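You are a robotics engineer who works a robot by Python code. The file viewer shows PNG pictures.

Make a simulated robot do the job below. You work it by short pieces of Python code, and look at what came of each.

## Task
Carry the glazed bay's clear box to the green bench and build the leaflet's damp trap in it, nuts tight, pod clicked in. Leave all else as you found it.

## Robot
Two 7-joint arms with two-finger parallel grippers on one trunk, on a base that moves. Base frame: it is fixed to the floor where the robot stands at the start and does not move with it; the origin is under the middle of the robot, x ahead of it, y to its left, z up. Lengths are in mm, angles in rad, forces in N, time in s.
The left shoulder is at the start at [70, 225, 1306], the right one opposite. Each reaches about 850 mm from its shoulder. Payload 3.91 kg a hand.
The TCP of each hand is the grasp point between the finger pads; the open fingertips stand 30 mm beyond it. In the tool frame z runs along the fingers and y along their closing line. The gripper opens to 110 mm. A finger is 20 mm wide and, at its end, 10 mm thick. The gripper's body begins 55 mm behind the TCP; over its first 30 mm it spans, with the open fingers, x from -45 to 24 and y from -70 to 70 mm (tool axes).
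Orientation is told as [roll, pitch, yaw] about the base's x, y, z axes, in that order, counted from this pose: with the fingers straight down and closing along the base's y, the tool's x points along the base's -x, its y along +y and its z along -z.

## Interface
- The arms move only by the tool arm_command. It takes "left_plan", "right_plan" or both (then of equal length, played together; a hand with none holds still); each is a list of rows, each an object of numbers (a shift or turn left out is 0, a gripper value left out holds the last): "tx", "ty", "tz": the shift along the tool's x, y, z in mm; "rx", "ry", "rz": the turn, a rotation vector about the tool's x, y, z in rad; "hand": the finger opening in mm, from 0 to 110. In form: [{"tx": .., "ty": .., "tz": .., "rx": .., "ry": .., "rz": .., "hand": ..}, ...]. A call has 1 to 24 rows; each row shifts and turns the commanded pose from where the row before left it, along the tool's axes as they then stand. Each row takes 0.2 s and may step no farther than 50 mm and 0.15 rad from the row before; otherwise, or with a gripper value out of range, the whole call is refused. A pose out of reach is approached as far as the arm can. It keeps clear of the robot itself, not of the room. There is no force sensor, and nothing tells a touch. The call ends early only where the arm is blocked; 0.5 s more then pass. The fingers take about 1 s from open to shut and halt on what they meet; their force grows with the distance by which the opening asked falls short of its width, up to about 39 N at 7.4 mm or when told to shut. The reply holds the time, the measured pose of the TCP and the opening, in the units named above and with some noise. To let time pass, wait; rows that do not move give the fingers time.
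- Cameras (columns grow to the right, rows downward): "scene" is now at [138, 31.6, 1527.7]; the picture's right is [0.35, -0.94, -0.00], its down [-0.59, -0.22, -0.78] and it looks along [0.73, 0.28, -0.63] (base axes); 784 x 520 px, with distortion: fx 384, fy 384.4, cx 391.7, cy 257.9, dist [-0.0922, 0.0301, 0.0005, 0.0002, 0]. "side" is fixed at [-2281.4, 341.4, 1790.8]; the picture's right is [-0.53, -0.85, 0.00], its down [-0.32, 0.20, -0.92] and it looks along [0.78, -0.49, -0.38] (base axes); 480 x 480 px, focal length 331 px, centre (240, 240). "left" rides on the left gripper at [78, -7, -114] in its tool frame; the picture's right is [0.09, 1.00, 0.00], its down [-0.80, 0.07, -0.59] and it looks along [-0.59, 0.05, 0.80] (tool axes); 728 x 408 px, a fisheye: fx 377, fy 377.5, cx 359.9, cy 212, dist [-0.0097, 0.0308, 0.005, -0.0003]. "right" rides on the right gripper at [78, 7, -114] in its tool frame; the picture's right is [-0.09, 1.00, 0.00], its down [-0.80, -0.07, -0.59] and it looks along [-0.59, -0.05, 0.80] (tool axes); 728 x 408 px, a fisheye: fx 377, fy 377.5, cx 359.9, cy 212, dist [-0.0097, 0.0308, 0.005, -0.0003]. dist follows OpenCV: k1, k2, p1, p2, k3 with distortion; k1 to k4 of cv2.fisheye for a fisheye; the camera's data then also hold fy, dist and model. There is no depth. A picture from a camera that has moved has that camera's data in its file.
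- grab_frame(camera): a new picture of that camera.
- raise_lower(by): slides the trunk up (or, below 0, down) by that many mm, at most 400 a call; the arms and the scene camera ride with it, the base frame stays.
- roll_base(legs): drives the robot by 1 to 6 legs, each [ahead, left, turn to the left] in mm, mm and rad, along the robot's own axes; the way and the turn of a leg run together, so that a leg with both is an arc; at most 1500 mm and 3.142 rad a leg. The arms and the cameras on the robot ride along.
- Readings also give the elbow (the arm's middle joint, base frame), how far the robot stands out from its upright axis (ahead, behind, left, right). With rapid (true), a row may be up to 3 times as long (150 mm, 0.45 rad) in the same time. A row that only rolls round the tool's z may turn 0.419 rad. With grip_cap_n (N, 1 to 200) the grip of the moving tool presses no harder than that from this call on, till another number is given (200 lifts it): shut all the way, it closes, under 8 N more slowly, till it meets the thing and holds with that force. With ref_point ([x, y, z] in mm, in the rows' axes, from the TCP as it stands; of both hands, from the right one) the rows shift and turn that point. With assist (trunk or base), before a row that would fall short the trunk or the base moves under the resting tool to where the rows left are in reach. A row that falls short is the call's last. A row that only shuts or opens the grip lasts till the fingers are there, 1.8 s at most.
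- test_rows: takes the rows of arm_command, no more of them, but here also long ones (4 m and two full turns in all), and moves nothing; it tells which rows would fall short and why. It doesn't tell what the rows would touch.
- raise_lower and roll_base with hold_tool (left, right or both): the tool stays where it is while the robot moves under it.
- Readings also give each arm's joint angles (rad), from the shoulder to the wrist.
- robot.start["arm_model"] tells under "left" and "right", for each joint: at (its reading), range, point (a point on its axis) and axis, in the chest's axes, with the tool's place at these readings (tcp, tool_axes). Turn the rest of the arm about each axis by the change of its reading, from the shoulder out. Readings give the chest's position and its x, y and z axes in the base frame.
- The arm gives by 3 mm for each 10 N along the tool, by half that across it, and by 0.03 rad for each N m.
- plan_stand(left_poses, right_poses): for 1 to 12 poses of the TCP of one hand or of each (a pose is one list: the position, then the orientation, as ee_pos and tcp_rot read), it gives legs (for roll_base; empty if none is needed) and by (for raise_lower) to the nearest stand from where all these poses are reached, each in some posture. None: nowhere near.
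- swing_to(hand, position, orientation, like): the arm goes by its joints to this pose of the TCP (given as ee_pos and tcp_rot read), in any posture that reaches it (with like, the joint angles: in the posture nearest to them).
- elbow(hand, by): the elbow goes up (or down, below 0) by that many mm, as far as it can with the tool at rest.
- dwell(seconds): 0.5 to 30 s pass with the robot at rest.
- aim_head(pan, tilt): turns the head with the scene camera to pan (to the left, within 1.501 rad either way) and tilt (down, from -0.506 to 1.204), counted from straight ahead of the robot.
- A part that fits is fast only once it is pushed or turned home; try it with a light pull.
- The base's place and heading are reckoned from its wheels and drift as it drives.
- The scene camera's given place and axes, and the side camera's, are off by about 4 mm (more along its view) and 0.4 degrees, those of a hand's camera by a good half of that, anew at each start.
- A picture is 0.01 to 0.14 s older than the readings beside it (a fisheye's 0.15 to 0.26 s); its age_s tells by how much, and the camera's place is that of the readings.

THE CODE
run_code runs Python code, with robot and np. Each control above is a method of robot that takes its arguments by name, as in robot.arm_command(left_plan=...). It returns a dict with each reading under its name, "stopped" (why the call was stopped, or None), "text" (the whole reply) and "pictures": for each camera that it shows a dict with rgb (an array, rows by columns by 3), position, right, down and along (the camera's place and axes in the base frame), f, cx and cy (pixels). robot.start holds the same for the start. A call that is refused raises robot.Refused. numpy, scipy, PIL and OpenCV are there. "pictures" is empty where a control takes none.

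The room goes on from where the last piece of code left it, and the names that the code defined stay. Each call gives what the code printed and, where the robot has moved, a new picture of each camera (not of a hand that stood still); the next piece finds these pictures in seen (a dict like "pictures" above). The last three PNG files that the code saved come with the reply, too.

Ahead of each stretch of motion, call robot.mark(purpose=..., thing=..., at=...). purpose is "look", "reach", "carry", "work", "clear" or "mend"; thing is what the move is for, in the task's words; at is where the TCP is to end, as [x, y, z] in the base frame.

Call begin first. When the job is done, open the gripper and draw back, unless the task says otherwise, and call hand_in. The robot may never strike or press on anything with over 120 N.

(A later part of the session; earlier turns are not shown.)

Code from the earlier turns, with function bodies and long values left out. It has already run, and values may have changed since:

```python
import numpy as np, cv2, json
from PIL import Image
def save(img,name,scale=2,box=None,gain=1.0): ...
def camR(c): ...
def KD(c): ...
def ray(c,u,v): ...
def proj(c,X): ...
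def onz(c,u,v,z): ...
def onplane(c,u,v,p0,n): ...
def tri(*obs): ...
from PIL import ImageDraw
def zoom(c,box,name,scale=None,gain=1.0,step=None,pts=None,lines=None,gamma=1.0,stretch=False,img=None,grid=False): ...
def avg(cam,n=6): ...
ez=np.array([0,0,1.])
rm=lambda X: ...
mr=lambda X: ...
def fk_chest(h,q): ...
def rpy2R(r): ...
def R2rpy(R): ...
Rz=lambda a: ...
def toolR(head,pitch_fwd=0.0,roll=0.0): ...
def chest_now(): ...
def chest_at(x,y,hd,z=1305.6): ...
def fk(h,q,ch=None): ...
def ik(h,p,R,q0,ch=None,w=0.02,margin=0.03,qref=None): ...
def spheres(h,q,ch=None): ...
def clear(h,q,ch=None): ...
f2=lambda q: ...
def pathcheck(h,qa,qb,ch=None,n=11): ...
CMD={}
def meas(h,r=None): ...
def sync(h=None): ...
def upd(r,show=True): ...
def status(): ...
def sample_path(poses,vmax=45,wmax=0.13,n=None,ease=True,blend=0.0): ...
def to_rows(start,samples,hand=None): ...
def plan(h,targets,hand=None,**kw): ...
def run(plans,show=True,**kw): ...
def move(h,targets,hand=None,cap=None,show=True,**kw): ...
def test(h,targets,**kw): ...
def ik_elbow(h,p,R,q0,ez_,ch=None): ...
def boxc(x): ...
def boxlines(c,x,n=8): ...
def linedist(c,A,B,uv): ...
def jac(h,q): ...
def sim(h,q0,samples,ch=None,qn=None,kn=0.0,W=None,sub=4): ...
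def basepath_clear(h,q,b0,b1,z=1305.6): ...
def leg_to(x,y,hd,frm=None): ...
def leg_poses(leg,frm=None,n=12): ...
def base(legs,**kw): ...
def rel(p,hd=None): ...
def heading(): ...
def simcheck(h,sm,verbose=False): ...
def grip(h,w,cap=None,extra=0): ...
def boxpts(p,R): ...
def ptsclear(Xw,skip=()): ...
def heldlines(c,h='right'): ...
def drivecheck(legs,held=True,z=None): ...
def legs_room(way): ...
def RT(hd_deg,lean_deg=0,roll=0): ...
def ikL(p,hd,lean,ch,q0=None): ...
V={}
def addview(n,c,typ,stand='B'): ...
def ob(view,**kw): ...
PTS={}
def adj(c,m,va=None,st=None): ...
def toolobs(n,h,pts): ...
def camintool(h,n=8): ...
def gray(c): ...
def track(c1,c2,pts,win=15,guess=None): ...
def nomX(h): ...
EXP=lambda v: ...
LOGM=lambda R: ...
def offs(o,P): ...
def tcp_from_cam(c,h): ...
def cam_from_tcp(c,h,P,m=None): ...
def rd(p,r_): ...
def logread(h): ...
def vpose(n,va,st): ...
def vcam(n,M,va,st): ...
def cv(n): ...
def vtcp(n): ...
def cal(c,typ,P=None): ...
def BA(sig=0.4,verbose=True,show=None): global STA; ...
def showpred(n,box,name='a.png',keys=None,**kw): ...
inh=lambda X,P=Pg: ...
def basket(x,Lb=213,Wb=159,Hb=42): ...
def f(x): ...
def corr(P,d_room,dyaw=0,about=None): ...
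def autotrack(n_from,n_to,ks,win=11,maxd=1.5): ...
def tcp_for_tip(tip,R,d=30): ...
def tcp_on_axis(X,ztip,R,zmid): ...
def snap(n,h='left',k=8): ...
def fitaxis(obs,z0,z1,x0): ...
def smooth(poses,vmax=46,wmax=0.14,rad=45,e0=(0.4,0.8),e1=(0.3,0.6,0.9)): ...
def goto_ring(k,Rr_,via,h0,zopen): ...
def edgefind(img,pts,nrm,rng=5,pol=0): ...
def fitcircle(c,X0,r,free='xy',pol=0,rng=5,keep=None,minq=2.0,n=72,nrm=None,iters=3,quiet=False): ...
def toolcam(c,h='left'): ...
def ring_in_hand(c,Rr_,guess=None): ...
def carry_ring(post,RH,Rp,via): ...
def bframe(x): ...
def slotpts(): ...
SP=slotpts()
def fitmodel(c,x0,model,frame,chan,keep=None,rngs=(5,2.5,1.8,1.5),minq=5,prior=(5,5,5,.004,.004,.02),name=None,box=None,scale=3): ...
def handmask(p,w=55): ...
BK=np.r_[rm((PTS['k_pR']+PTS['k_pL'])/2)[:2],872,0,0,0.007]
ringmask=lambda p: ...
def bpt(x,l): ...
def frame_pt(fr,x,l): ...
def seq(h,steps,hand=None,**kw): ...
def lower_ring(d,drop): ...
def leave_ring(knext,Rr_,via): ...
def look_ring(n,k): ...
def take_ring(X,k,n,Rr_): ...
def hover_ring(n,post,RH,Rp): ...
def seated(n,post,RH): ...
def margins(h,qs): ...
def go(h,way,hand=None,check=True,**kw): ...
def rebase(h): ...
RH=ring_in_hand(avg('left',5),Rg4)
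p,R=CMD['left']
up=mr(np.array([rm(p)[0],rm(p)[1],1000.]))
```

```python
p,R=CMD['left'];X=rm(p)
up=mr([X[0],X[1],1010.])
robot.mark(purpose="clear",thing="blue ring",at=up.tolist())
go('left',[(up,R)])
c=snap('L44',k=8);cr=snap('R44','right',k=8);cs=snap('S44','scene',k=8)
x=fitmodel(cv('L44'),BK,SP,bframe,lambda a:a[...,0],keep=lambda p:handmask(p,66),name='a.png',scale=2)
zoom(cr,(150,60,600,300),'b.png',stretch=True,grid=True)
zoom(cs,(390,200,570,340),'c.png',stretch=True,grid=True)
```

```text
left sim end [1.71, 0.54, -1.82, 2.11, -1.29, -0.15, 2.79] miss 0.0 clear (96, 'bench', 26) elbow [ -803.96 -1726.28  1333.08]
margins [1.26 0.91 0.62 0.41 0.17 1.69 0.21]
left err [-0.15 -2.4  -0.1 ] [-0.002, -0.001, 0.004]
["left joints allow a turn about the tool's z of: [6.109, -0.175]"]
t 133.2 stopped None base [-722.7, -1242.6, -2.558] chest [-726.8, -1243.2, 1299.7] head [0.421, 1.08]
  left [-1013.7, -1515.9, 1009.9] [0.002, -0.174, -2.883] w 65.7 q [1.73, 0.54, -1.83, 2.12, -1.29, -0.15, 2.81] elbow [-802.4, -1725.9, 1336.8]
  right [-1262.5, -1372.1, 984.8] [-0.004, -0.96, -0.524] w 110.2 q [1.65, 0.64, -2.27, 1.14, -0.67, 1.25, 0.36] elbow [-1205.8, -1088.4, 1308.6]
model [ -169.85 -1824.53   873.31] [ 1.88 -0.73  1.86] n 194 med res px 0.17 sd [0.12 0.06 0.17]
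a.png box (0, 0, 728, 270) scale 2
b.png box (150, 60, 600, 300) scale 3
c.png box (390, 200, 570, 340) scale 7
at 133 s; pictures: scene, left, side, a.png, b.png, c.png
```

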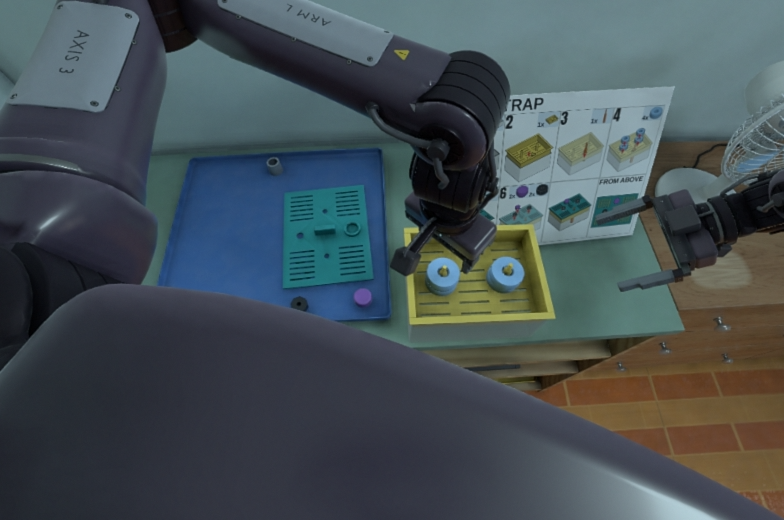

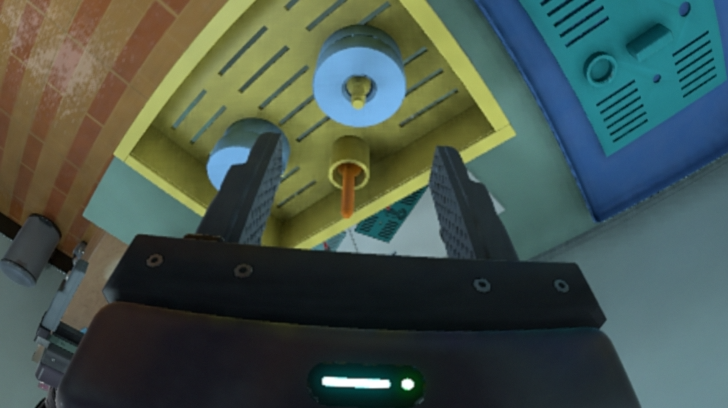

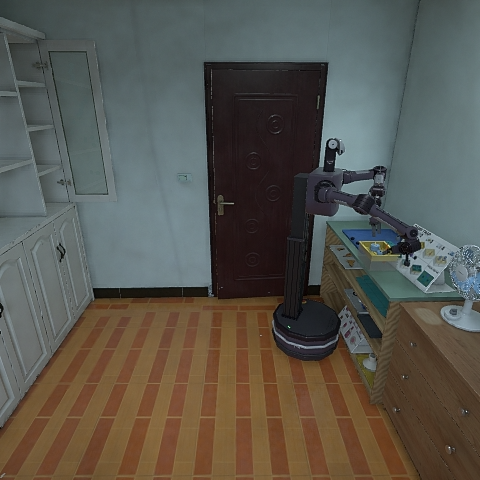

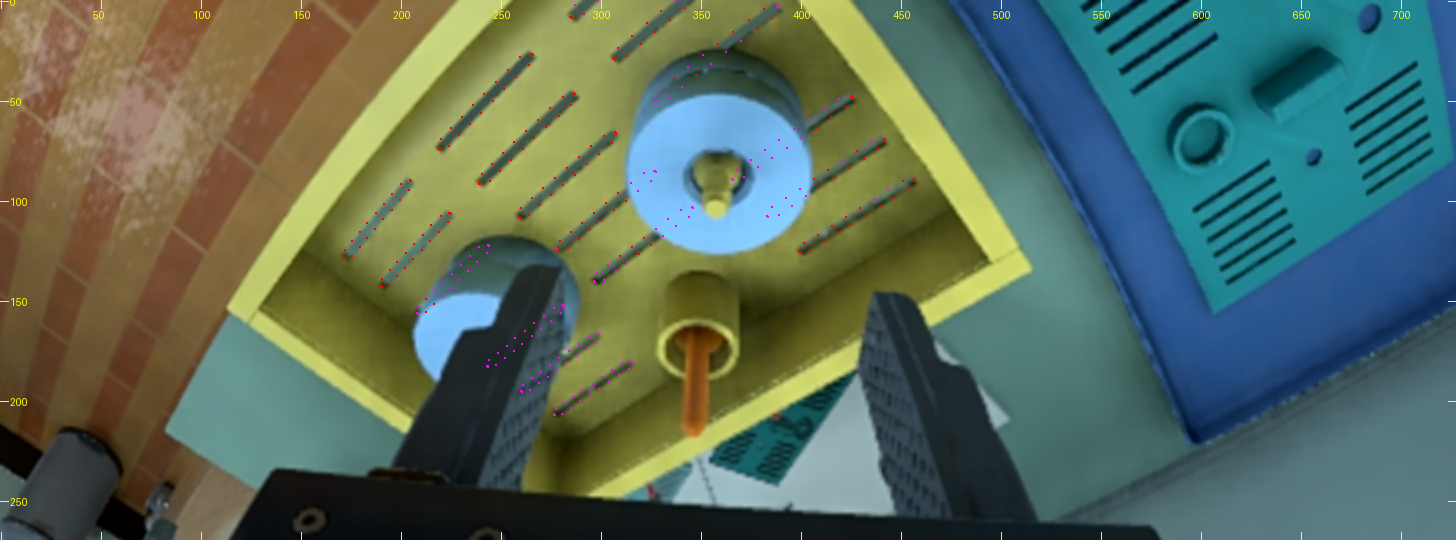

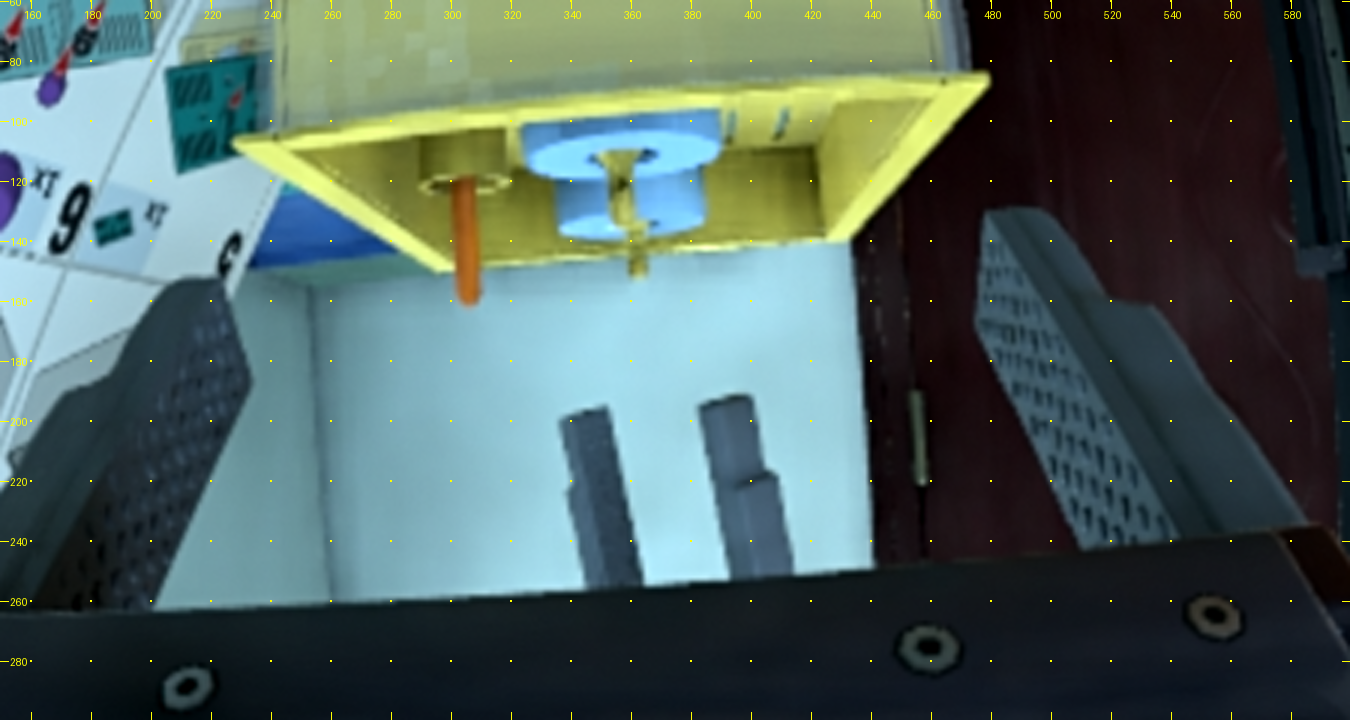

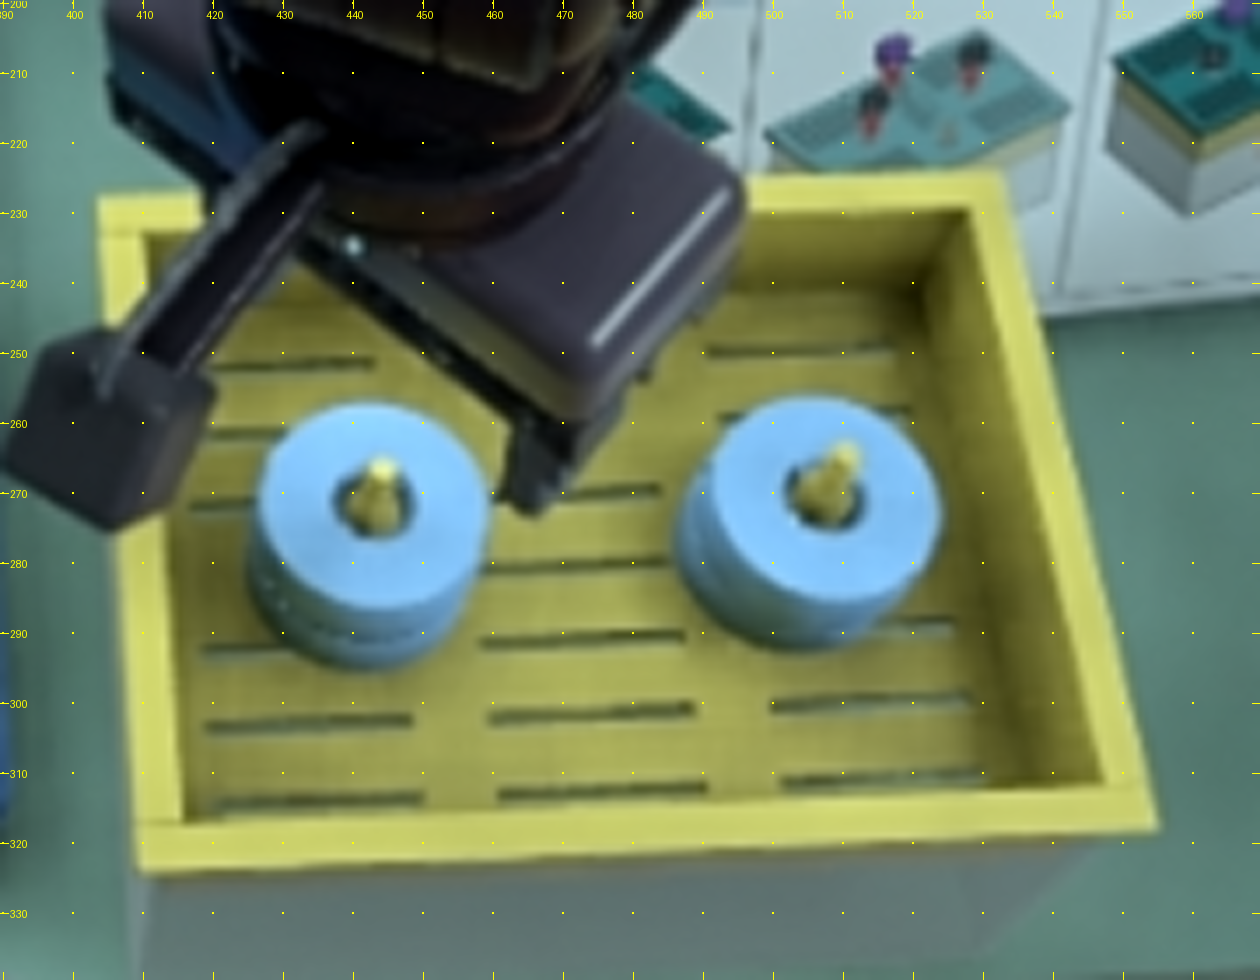

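```python
BK44=x.copy()
cL=cv('L44');cR=cv('R44')
P=[bpt(x,l) for l in [(54.85,0,58.5),(-54.85,0,58.5),(0,-54,68),(0,-54,30)]]
print(proj(cL,P),proj(cR,P),sep='\n')
zoom(V['L44'][0],(320,70,400,230),'a.png',stretch=True,grid=True,scale=7,pts=proj(cL,P))
zoom(V['R44'][0],(285,95,385,170),'b.png',stretch=True,grid=True,scale=12,pts=proj(cR,P))
```

```text
[[357.36 104.  ]
 [236.96 195.58]
 [346.6  212.7 ]
 [348.61 174.81]]
[[362.15 153.1 ]
 [356.69 136.11]
 [305.44 160.01]
 [303.42 122.19]]
a.png box (320, 70, 400, 230) scale 7
b.png box (285, 95, 385, 170) scale 12
at 133 s; pictures: a.png, b.png
```

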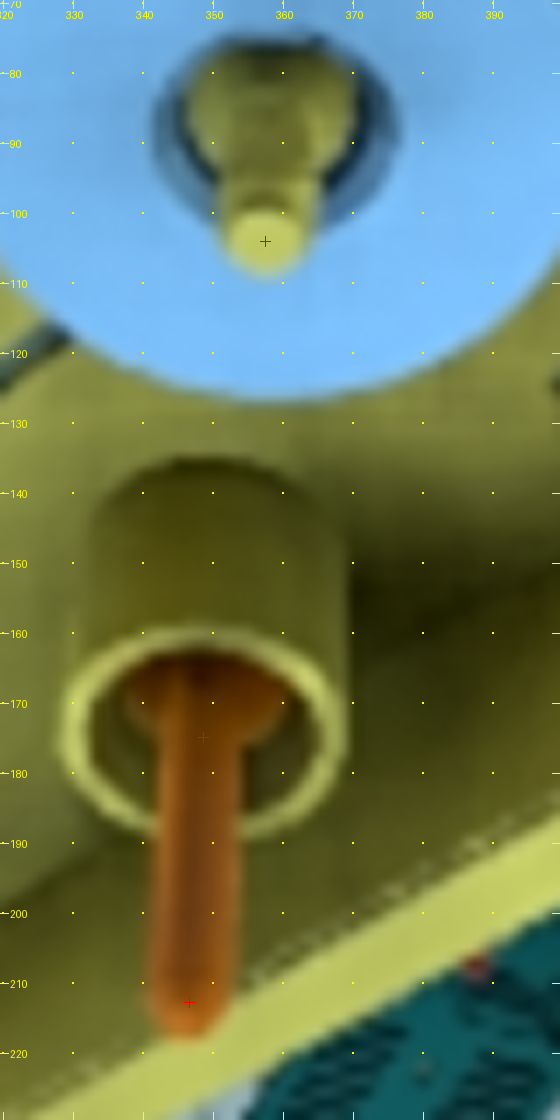

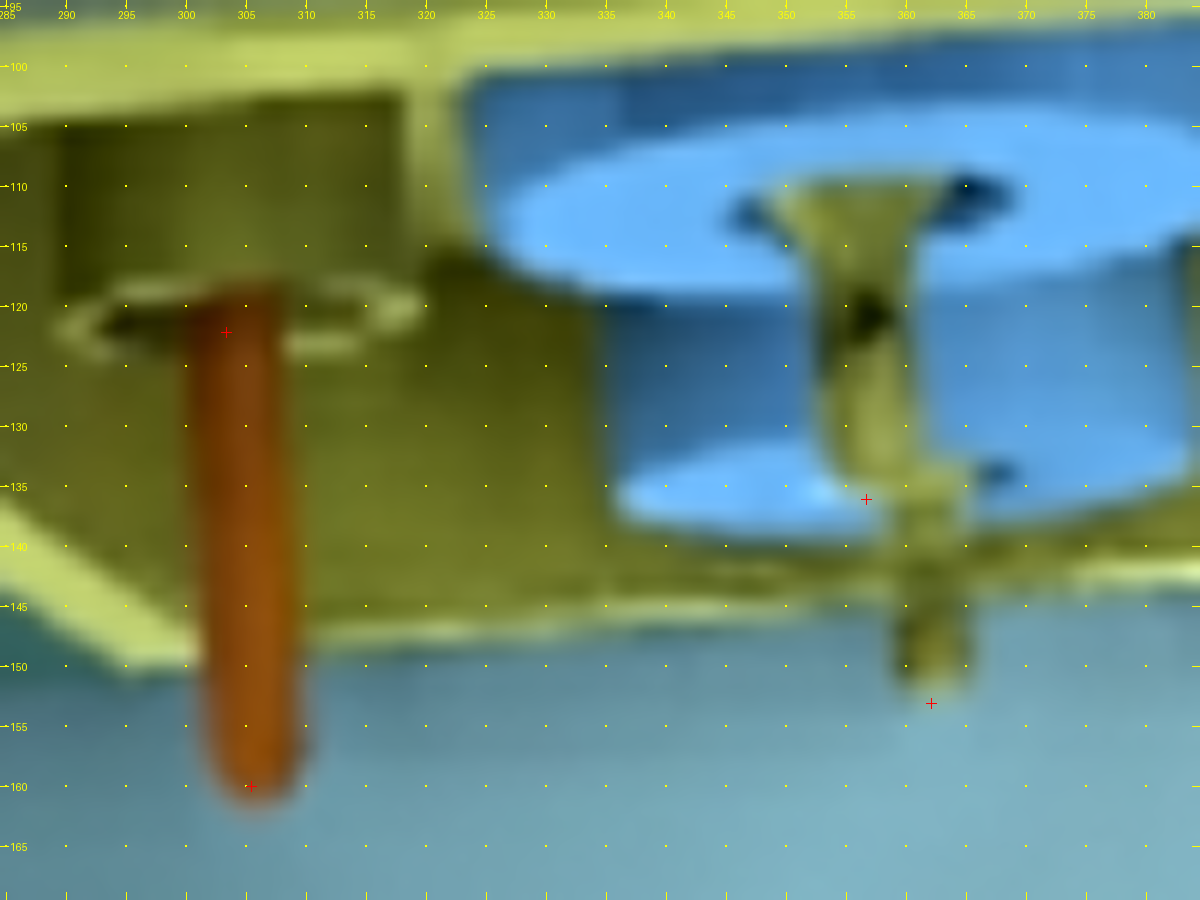

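```python
Rl=RT(-175.1,0)
tab=mr([105.0,-1972.8,0]);hov=np.r_[tab[:2],882.]
robot.mark(purpose="reach",thing="teal lid",at=np.r_[tab[:2],841.].tolist())
go('left',[(mr([30,-1930,985.]),RT(-160,4)),(np.r_[tab[:2],930.],Rl),(hov,Rl)],hand=lambda sm:list(np.linspace(66,42,len(sm))))
c=snap('L45',k=8)
showpred('L45',(100,0,620,270),'a.png',keys=['lidH1','lidH2','lidHf','lidFR','lidFL','lidBR','lidBL','sock','pod','nut1'],scale=3)
```

```text
left sim end [1.62, 1.02, -2.17, 1.71, -1.02, -0.05, 1.21] miss 0.0 clear (46, 'bench', 26) elbow [ -664.31 -1766.29  1297.5 ]
margins [1.2  0.99 0.4  0.4  0.19 1.87 0.3 ]
left err [ 1.32 -2.67  0.5 ] [-0.002, -0.0, -0.003]
["left joints allow a turn about the tool's z of: [4.189, -1.92]"]
t 137.1 stopped None base [-722.7, -1242.6, -2.558] chest [-726.5, -1243.5, 1308.1] head [0.421, 1.08]
  left [-905.4, -1757.9, 882.5] [0.002, 0.001, 2.694] w 41.9 q [1.57, 1.03, -2.12, 1.71, -1.02, -0.08, 1.19] elbow [-659.4, -1768.5, 1297.4]
  right [-1261.4, -1374.3, 982.8] [-0.004, -0.958, -0.527] w 110.2 q [1.62, 0.63, -2.27, 1.12, -0.66, 1.25, 0.35] elbow [-1207.0, -1092.3, 1312.0]
{'lidH1': [255.4, 116.0], 'lidH2': [452.3, 130.1], 'lidHf': [364.2, 22.9], 'lidFR': [182.3, 230.7], 'lidBR': [504.3, 251.8], 'sock': [348.3, 210.3], 'pod': [113.4, 215.6]}
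a.png box (100, 0, 620, 270) scale 3
at 137 s; pictures: scene, left, side, a.png
```

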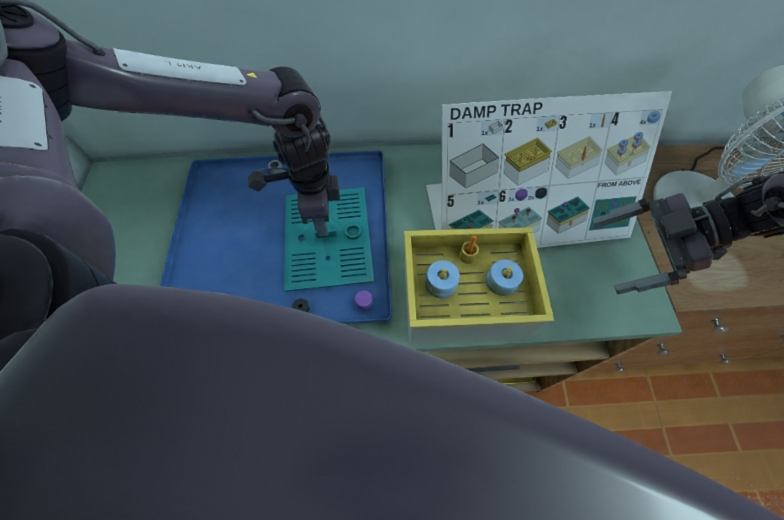

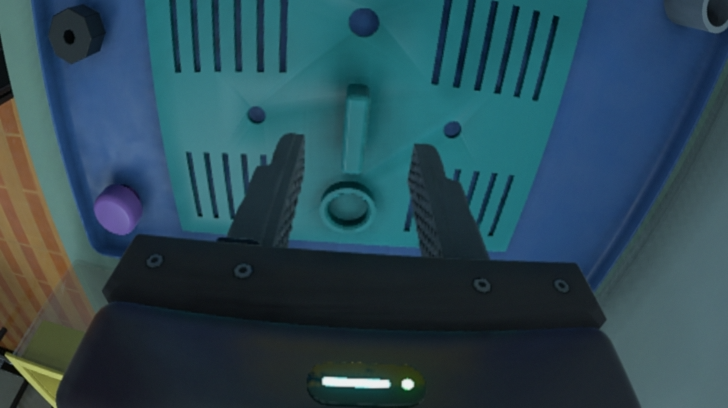

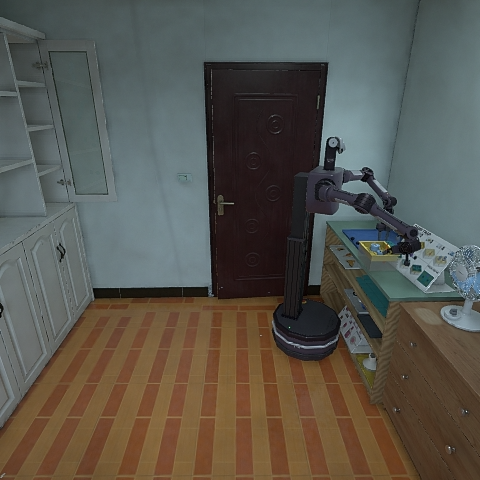

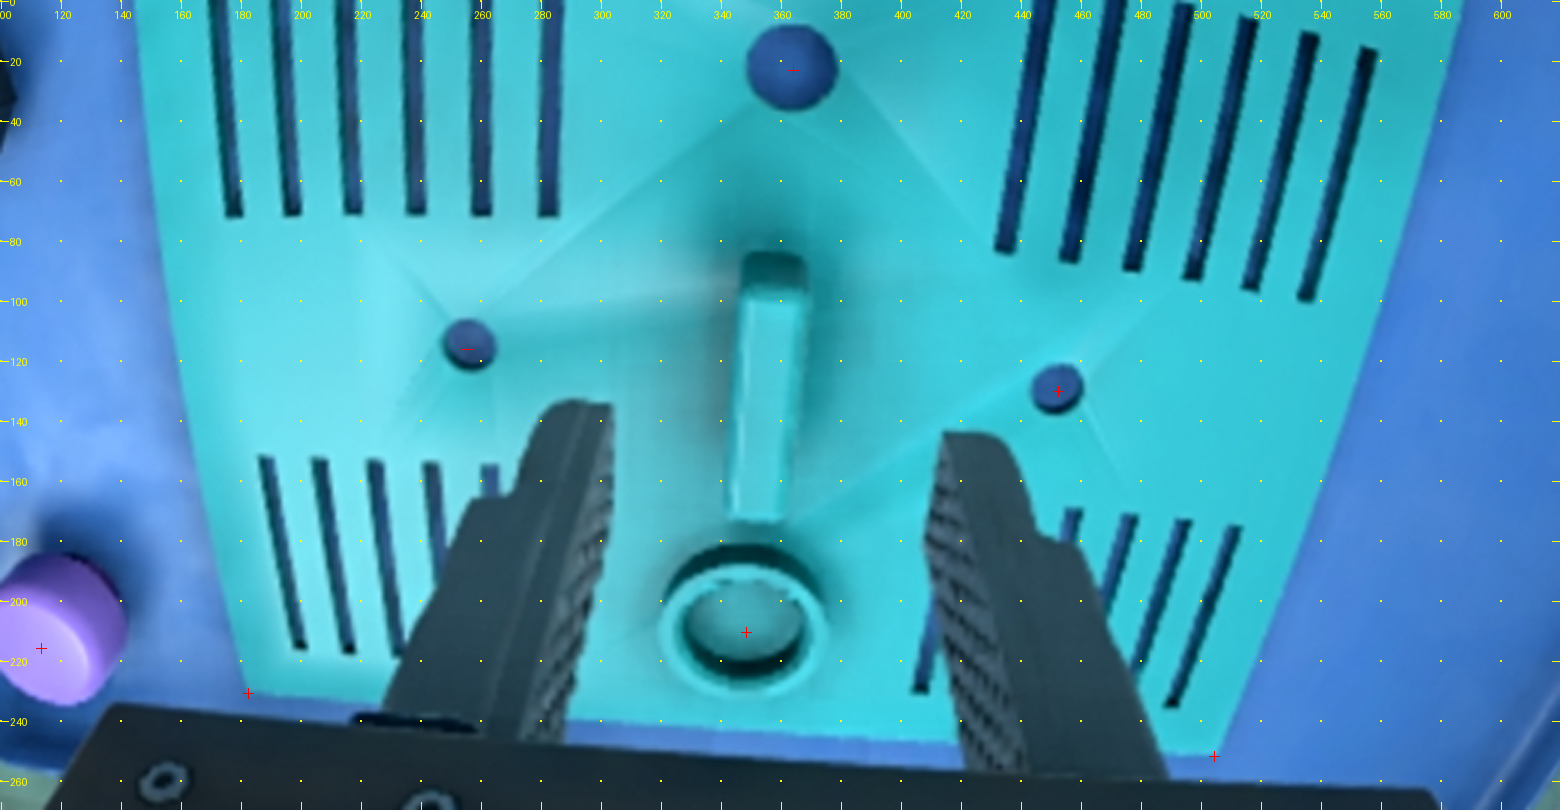

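```python
cL=cv('L45')
zl=807.8
H={}
for k,r_ in [('lidH1',5),('lidH2',5),('lidHf',7)]:
    X0=PTS[k].copy();X0[2]=zl
    H[k],rr=fitcircle(cL,X0,r_,'xyr',pol=0,rng=3)
print(np.linalg.norm(H['lidH1']-H['lidH2']),np.linalg.norm((H['lidH1']+H['lidH2'])/2-H['lidHf']))
def rect(c,o,e1,e2,xr,yr,s=5):
    xs=np.arange(xr[0],xr[1],1/s);ys=np.arange(yr[0],yr[1],1/s);XX,YY=np.meshgrid(xs,ys)
    P=o+XX.reshape(-1,1)*e1+YY.reshape(-1,1)*e2;p=proj(c,P).astype(np.float32).reshape(len(ys),len(xs),2)
    return cv2.remap(c['rgb'].astype(np.float32),p[...,0],p[...,1],cv2.INTER_CUBIC)
def showrect(a,xr,yr,s,name,step=10):
    lo,hi=np.percentile(a,.5),np.percentile(a,99.7);I=Image.fromarray(np.clip((a-lo)/(hi-lo)*255,0,255).astype(np.uint8));d=ImageDraw.Draw(I)
    for x_ in range(-(-int(xr[0])//step)*step,int(xr[1]),step):
        d.text(((x_-xr[0])*s-6,2),str(x_),fill=(255,255,0))
        for y_ in range(-(-int(yr[0])//step)*step,int(yr[1]),step):
            X,Y=(x_-xr[0])*s,(y_-yr[0])*s;d.rectangle([X-1,Y-1,X,Y],fill=(255,255,0))
    for y_ in range(-(-int(yr[0])//step)*step,int(yr[1]),step): d.text((2,(y_-yr[0])*s-5),str(y_),fill=(255,255,0))
    I.save(name)
Lo=(H['lidH1']+H['lidH2'])/2;Le1=H['lidH2']-H['lidH1'];Le1/=np.linalg.norm(Le1);Le2=np.cross(ez,Le1)
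print(rm(Lo),rm(Le1),(H['lidHf']-Lo)@Le1,(H['lidHf']-Lo)@Le2)
LR=rect(cL,Lo,Le1,-Le2,(-125,125),(-75,100),6);showrect(LR,(-125,125),(-75,100),6,'a.png')
zoom(V['L45'][0],(305,165,395,245),'b.png',stretch=True,scale=11)
zoom(V['L45'][0],(30,0,170,250),'c.png',stretch=True,scale=4,gamma=0.7)
```

```text
circle [  100.9  -1918.04   807.8 ] r 5.24 n 72 med res 0.12 px [255.89 114.63]
circle [  110.28 -2027.25   807.8 ] r 5.19 n 72 med res 0.15 px [452.02 129.4 ]
circle [  159.19 -1968.09   807.8 ] r 7.53 n 72 med res 0.14 px [363.44  22.16]
109.61652550239782 53.79118788123058
[  105.59 -1972.65   807.8 ] [ 0.09 -1.    0.  ] 0.045054285467068494 53.79116901300071
b.png box (305, 165, 395, 245) scale 11
c.png box (30, 0, 170, 250) scale 4
at 137 s; pictures: a.png, b.png, c.png
```

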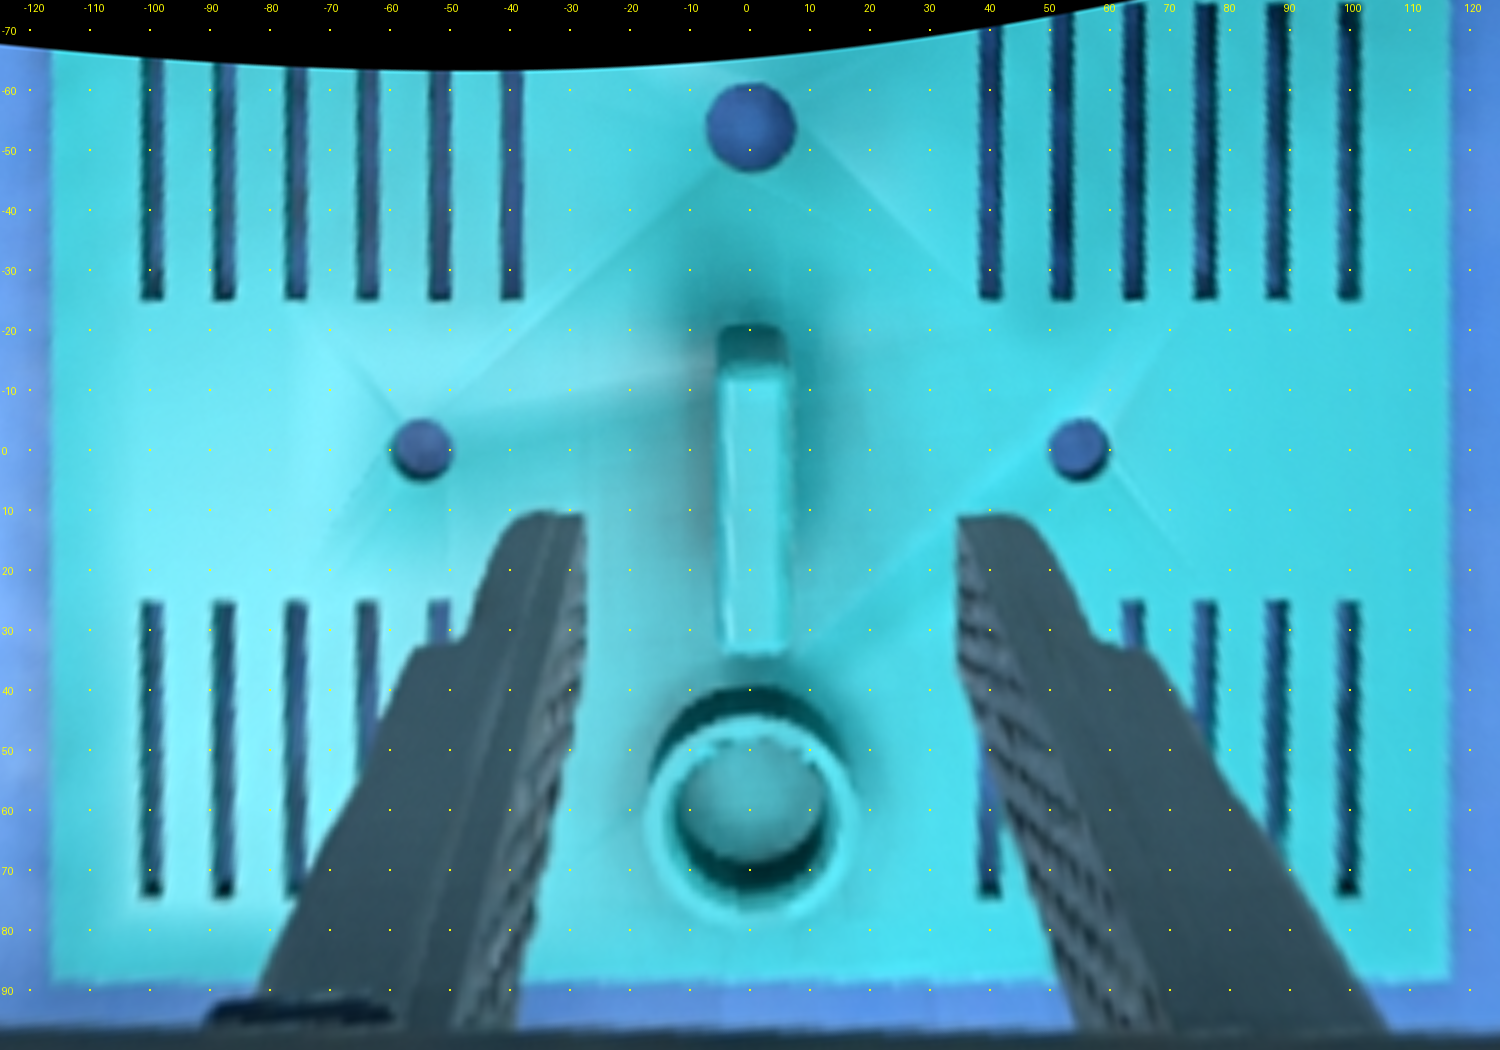

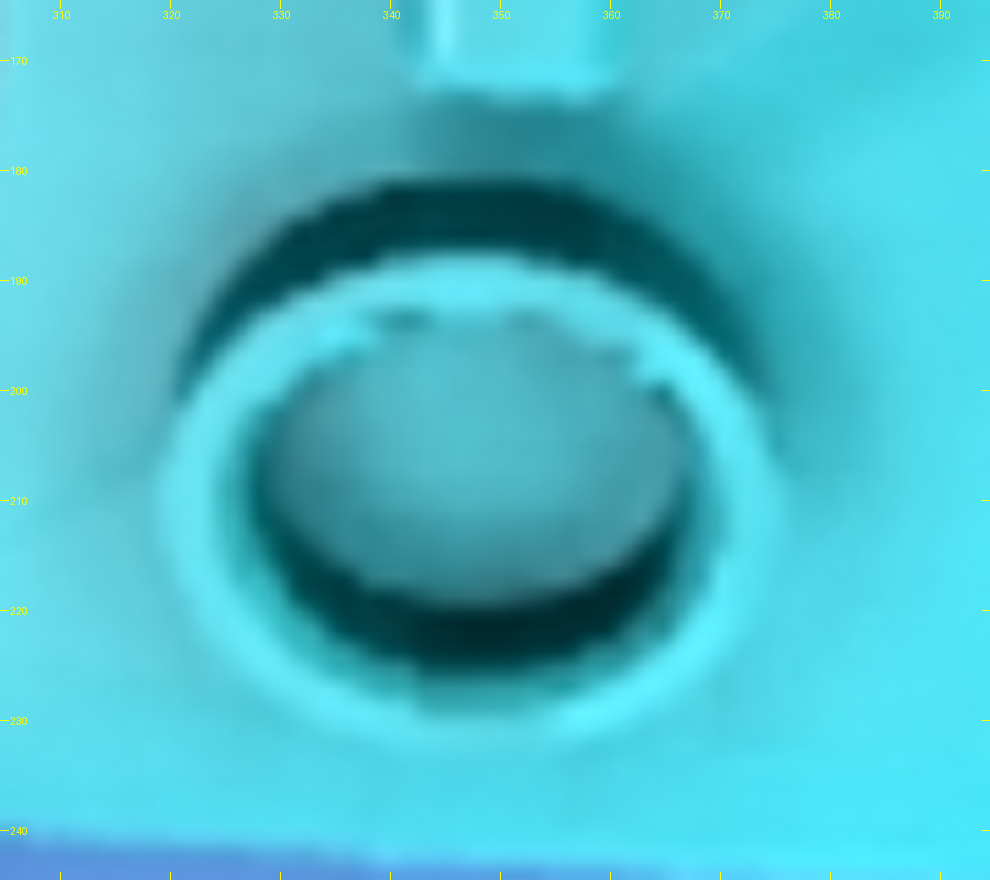

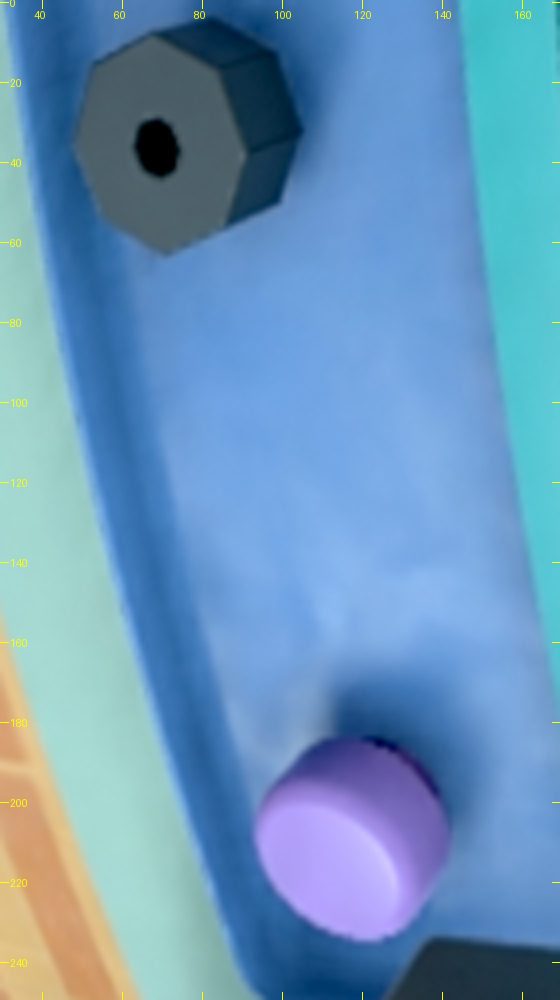

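```python
def lidmodel():
    P=[];T=[];N=[]
    for sx in(-1,1):
        for cx in np.arange(6)*12+39.8:
            for sy in(-1,1):
                for y in np.linspace(29,71,6):
                    for s_ in(-1,1): P.append((sx*cx+s_*2,sy*y,0));T.append((0,1,0));N.append((s_,0,0))
                for y,s_ in((25,-1),(74.8,1)):
                    for k in range(2): P.append((sx*cx+(k-.5)*.8,sy*y,0));T.append((1,0,0));N.append((0,sy*s_,0))
    for (cx,cy,r_) in((-54.8,0,5.2),(54.8,0,5.2),(0,53.8,7.5)):
        for a in np.linspace(0,2*np.pi,24,endpoint=False):
            P.append((cx+r_*np.cos(a),cy+r_*np.sin(a),0));T.append((-np.sin(a),np.cos(a),0));N.append((np.cos(a),np.sin(a),0))
    return tuple(np.array(q,float) for q in(P,T,N))
LM=lidmodel()
LID0=np.r_[rm(Lo),0,0,np.arctan2(rm(Le1)[1],rm(Le1)[0])]
x=fitmodel(cL,LID0,LM,bframe,lambda a:a[...,1],keep=lambda p:handmask(p,42)&(p[:,1]>3),rngs=(2.5,2,1.5),name='a.png',scale=2,prior=(5,5,5,.01,.01,.02))
LID=x;Pv=vtcp('L45')
print('hand',rm(Pv[0]),'cmd',rm(CMD['left'][0]));ty=rm(Pv[1][:,1]);print('hand y',ty,np.degrees(np.arctan2(ty[1],ty[0])),'lid',np.degrees(x[5]))
print('lid in tool',Pv[1].T@(mr(x[:3])-Pv[0]))
```

```text
model [  105.58 -1972.72   807.74] [    2.1     -1.1  -1486.15] n 318 med res px 0.21 sd [0.04 0.03 0.06]
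a.png box (0, 0, 728, 270) scale 2
hand [  106.81 -1974.12   883.53] cmd [  105.  -1972.8   882. ]
hand y [ 0.08 -1.    0.  ] -85.28150183330366 lid -85.14991884228954
lid in tool [-1.11 -1.67 75.78]
at 137 s; pictures: a.png
```

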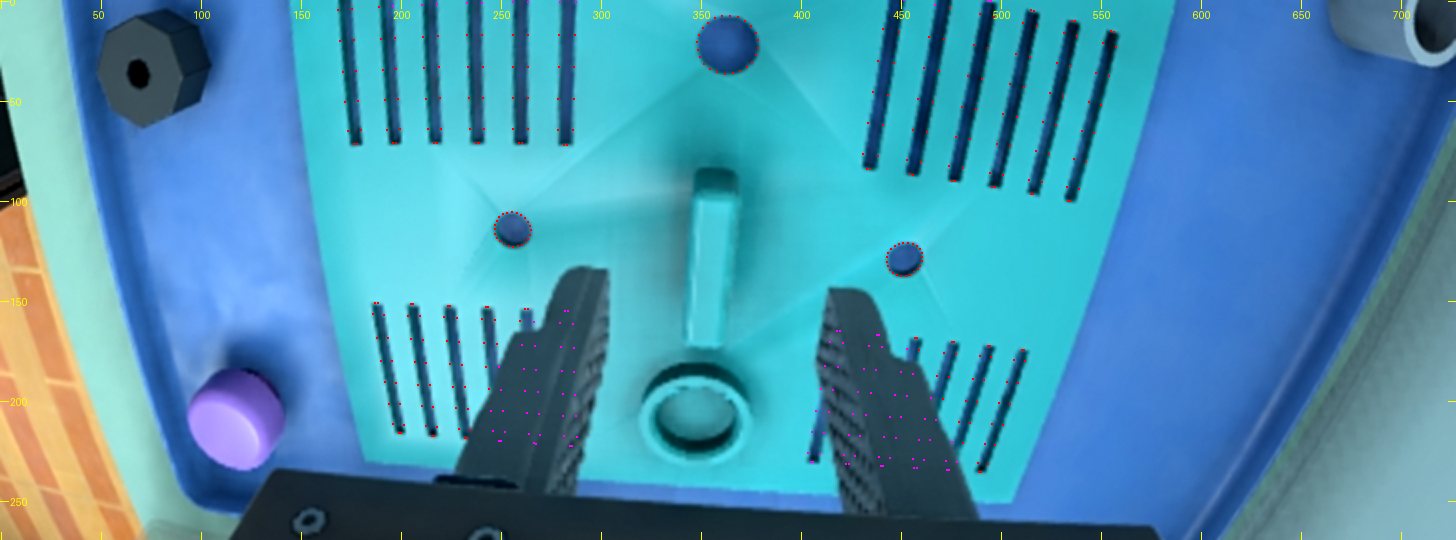

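```python
P0=CMD['left'];P1=corr(P0,[-1.0,1.2,-43.0],dyaw=0.002)
robot.mark(purpose="reach",thing="teal lid",at=P1[0].tolist())
go('left',[P1],hand=lambda sm:list(np.linspace(42,30,len(sm))))
def lid_in_hand(n,x0,w,name='a.png',chan=lambda a:a[...,1],k=8,keep=None,rngs=(4,2.5,2,1.5)):
    if k: snap(n,k=k)
    x=fitmodel(cv(n),x0,LM,bframe,chan,keep=keep or (lambda p:handmask(p,w)&(p[:,1]>3)),rngs=rngs,name=name,scale=2,prior=(5,5,5,.02,.02,.03))
    Pv=vtcp(n);o,R=bframe(x);T=(Pv[1].T@(o-Pv[0]),Pv[1].T@R)
    print('lid in tool',T[0],'axes',np.round(T[1],4).tolist());return x,T
x,LT=lid_in_hand('L46',LID,30)
```

```text
left sim end [1.47, 0.96, -2.14, 1.6, -0.92, -0.08, 1.18] miss 0.1 clear (3, 'bench', 26) elbow [ -681.03 -1764.2   1278.24]
margins [1.42 1.36 0.42 0.84 0.46 1.93 1.81]
left err [-0.42 -2.91  0.4 ] [-0.001, 0.004, 0.001]
["left joints allow a turn about the tool's z of: [4.363, -1.92]"]
t 138.5 stopped None base [-722.7, -1242.6, -2.558] chest [-726.7, -1243.5, 1308.1] head [0.421, 1.08]
  left [-907.4, -1756.6, 839.4] [0.002, -0.003, 2.7] w 30.1 q [1.46, 0.98, -2.13, 1.62, -0.92, -0.09, 1.18] elbow [-674.5, -1764.7, 1277.4]
  right [-1261.7, -1374.2, 982.8] [-0.004, -0.958, -0.527] w 110.2 q [1.63, 0.63, -2.27, 1.12, -0.66, 1.25, 0.35] elbow [-1207.0, -1092.3, 1312.0]
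model [  105.21 -1971.37   804.79] [    2.21    -1.09 -1487.32] n 311 med res px 0.23 sd [0.03 0.03 0.05]
a.png box (0, 0, 728, 270) scale 2
lid in tool [-0.32 -0.85 34.93] axes [[-0.0052, 1.0, -0.0042], [1.0, 0.0052, 0.0042], [0.0042, -0.0041, -1.0]]
at 138 s; pictures: scene, left, side, a.png
```

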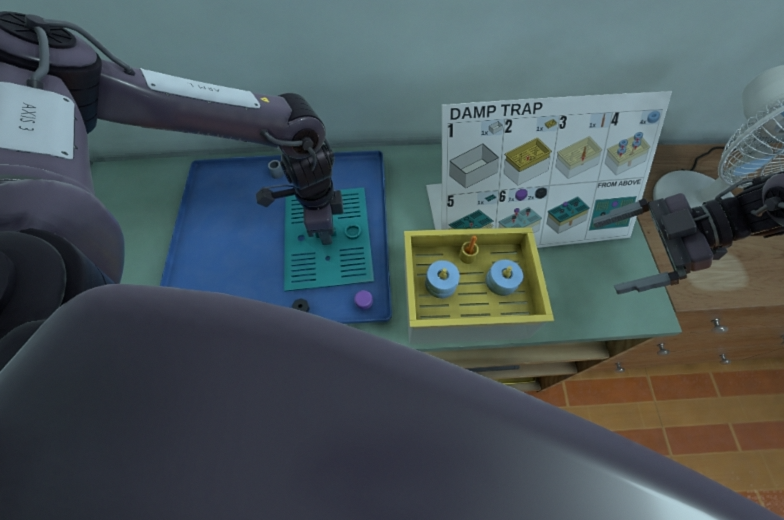

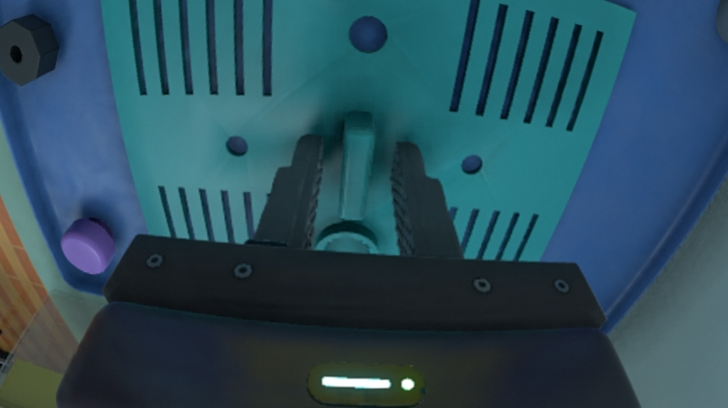

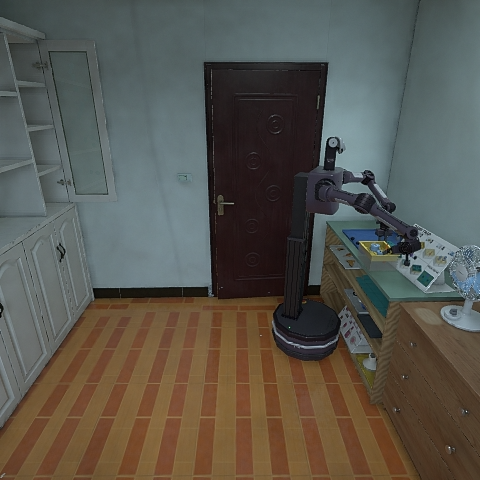

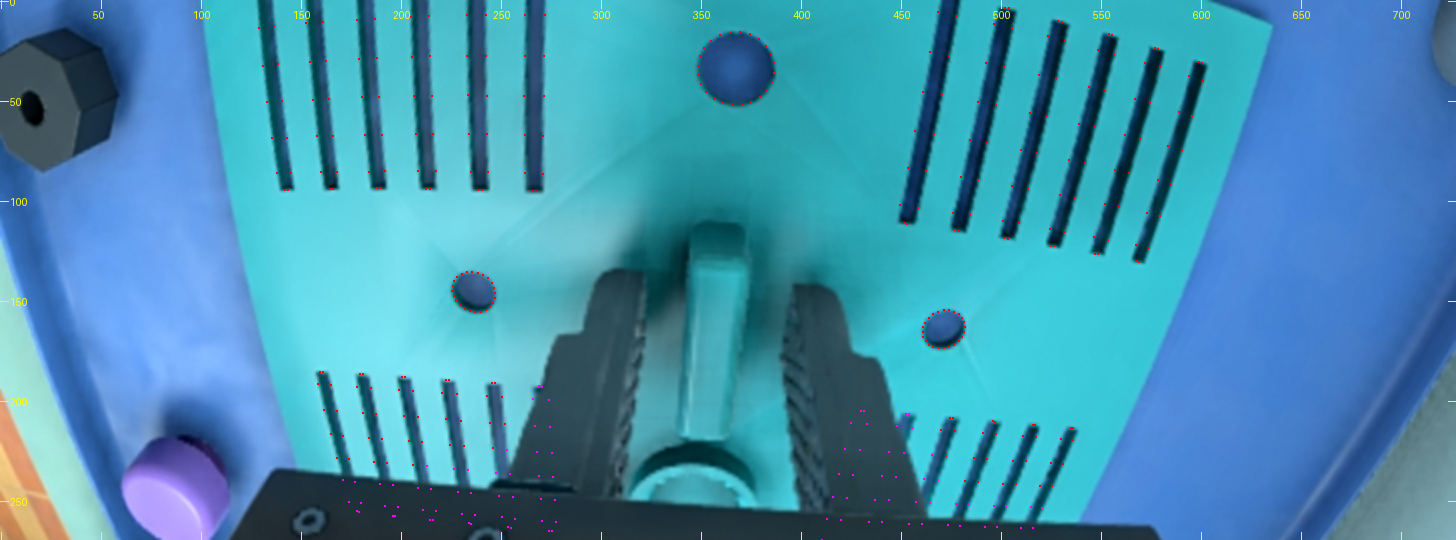

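```python
grip('left',0,cap=30)
x,LT=lid_in_hand('L47',x,12)
BKc=np.array([-169.3,-1824.3,872.,0,0,0.001])
def tcp_for_lid(u,v,ztop,yaw,T):
    o,R=bframe(np.array([u,v,ztop,0,0,yaw]));Rt=R@T[1].T;return o-Rt@T[0],Rt
P0=CMD['left'];X0=rm(P0[0])
Hov=tcp_for_lid(BKc[0],BKc[1],951.,np.pi+BKc[5],LT)
way=[(mr([X0[0],X0[1],925.]),P0[1]),(mr([45,-1915,1003.]),RT(-205,0)),(mr([-150,-1828,1003.]),RT(-267,0)),Hov]
sm=smooth([P0]+way)
per=np.array([(sx*116.3,y_,-3) for sx in(-1,1) for y_ in np.linspace(-88.7,88.7,15)]+[(x_,sy*88.7,-3) for sy in(-1,1) for x_ in np.linspace(-116.3,116.3,19)])
for p,R in sm:
    Q=np.array([rm(p+R@(LT[0]+LT[1]@q)) for q in per])
    vl=-1914-176*(Q[:,2]-801.5)/254
    dl=np.hypot(np.maximum(0,Q[:,0]+131),np.maximum(0,(Q[:,1]-vl)*0.82)).min()
    print(rm(p).round(),'lid z',Q[:,2].min().round(),'min u',Q[:,0].min().round(),'leaflet',dl.round())
qs=simcheck('left',sm);print(margins('left',qs),len(sm))
```

```text
left width 11.0 stopped None [-907.6, -1757.1, 839.6] [0.0, -0.002, 2.7]
model [  104.43 -1975.06   806.85] [    1.28     6.22 -1483.05] n 81 med res px 0.16 sd [0.16 0.13 0.51]
a.png box (0, 0, 728, 270) scale 2
lid in tool [-0.1  -0.37 34.  ] axes [[-0.0018, 1.0, -0.0006], [1.0, 0.0018, 0.0038], [0.0038, -0.0006, -1.0]]
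[  104. -1972.   856.] lid z 819.0 min u 6.0 leaflet 141.0
[  104. -1971.   891.] lid z 853.0 min u 5.0 leaflet 143.0
[   96. -1964.   928.] lid z 890.0 min u 1.0 leaflet 139.0
[   85. -1954.   949.] lid z 912.0 min u -12.0 leaflet 119.0
[   71. -1940.   969.] lid z 931.0 min u -40.0 leaflet 91.0
[   55. -1926.   986.] lid z 949.0 min u -67.0 leaflet 64.0
[   36. -1913.   997.] lid z 960.0 min u -96.0 leaflet 52.0
[   15. -1902.  1002.] lid z 965.0 min u -123.0 leaflet 61.0
[   -8. -1891.  1003.] lid z 966.0 min u -151.0 leaflet 60.0
[  -31. -1881.  1003.] lid z 966.0 min u -177.0 leaflet 50.0
[  -55. -1870.  1003.] lid z 966.0 min u -201.0 leaflet 32.0
[  -79. -1860.  1003.] lid z 966.0 min u -222.0 leaflet 31.0
[ -102. -1849.  1003.] lid z 966.0 min u -240.0 leaflet 48.0
[ -125. -1839.  1003.] lid z 965.0 min u -255.0 leaflet 65.0
[ -140. -1833.  1001.] lid z 964.0 min u -262.0 leaflet 80.0
[ -160. -1826.   994.] lid z 956.0 min u -278.0 leaflet 85.0
[ -170. -1824.   985.] lid z 948.0 min u -286.0 leaflet 84.0
left sim end [1.74, 0.24, -1.96, 1.73, -1.2, 0.1, 0.37] miss 0.0 clear (20, 'bench', 26) elbow [ -871.58 -1672.53  1349.66]
[1.17 0.64 0.45 0.49 0.18 1.9  1.78] 17
at 140 s; pictures: scene, left, side, a.png
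```

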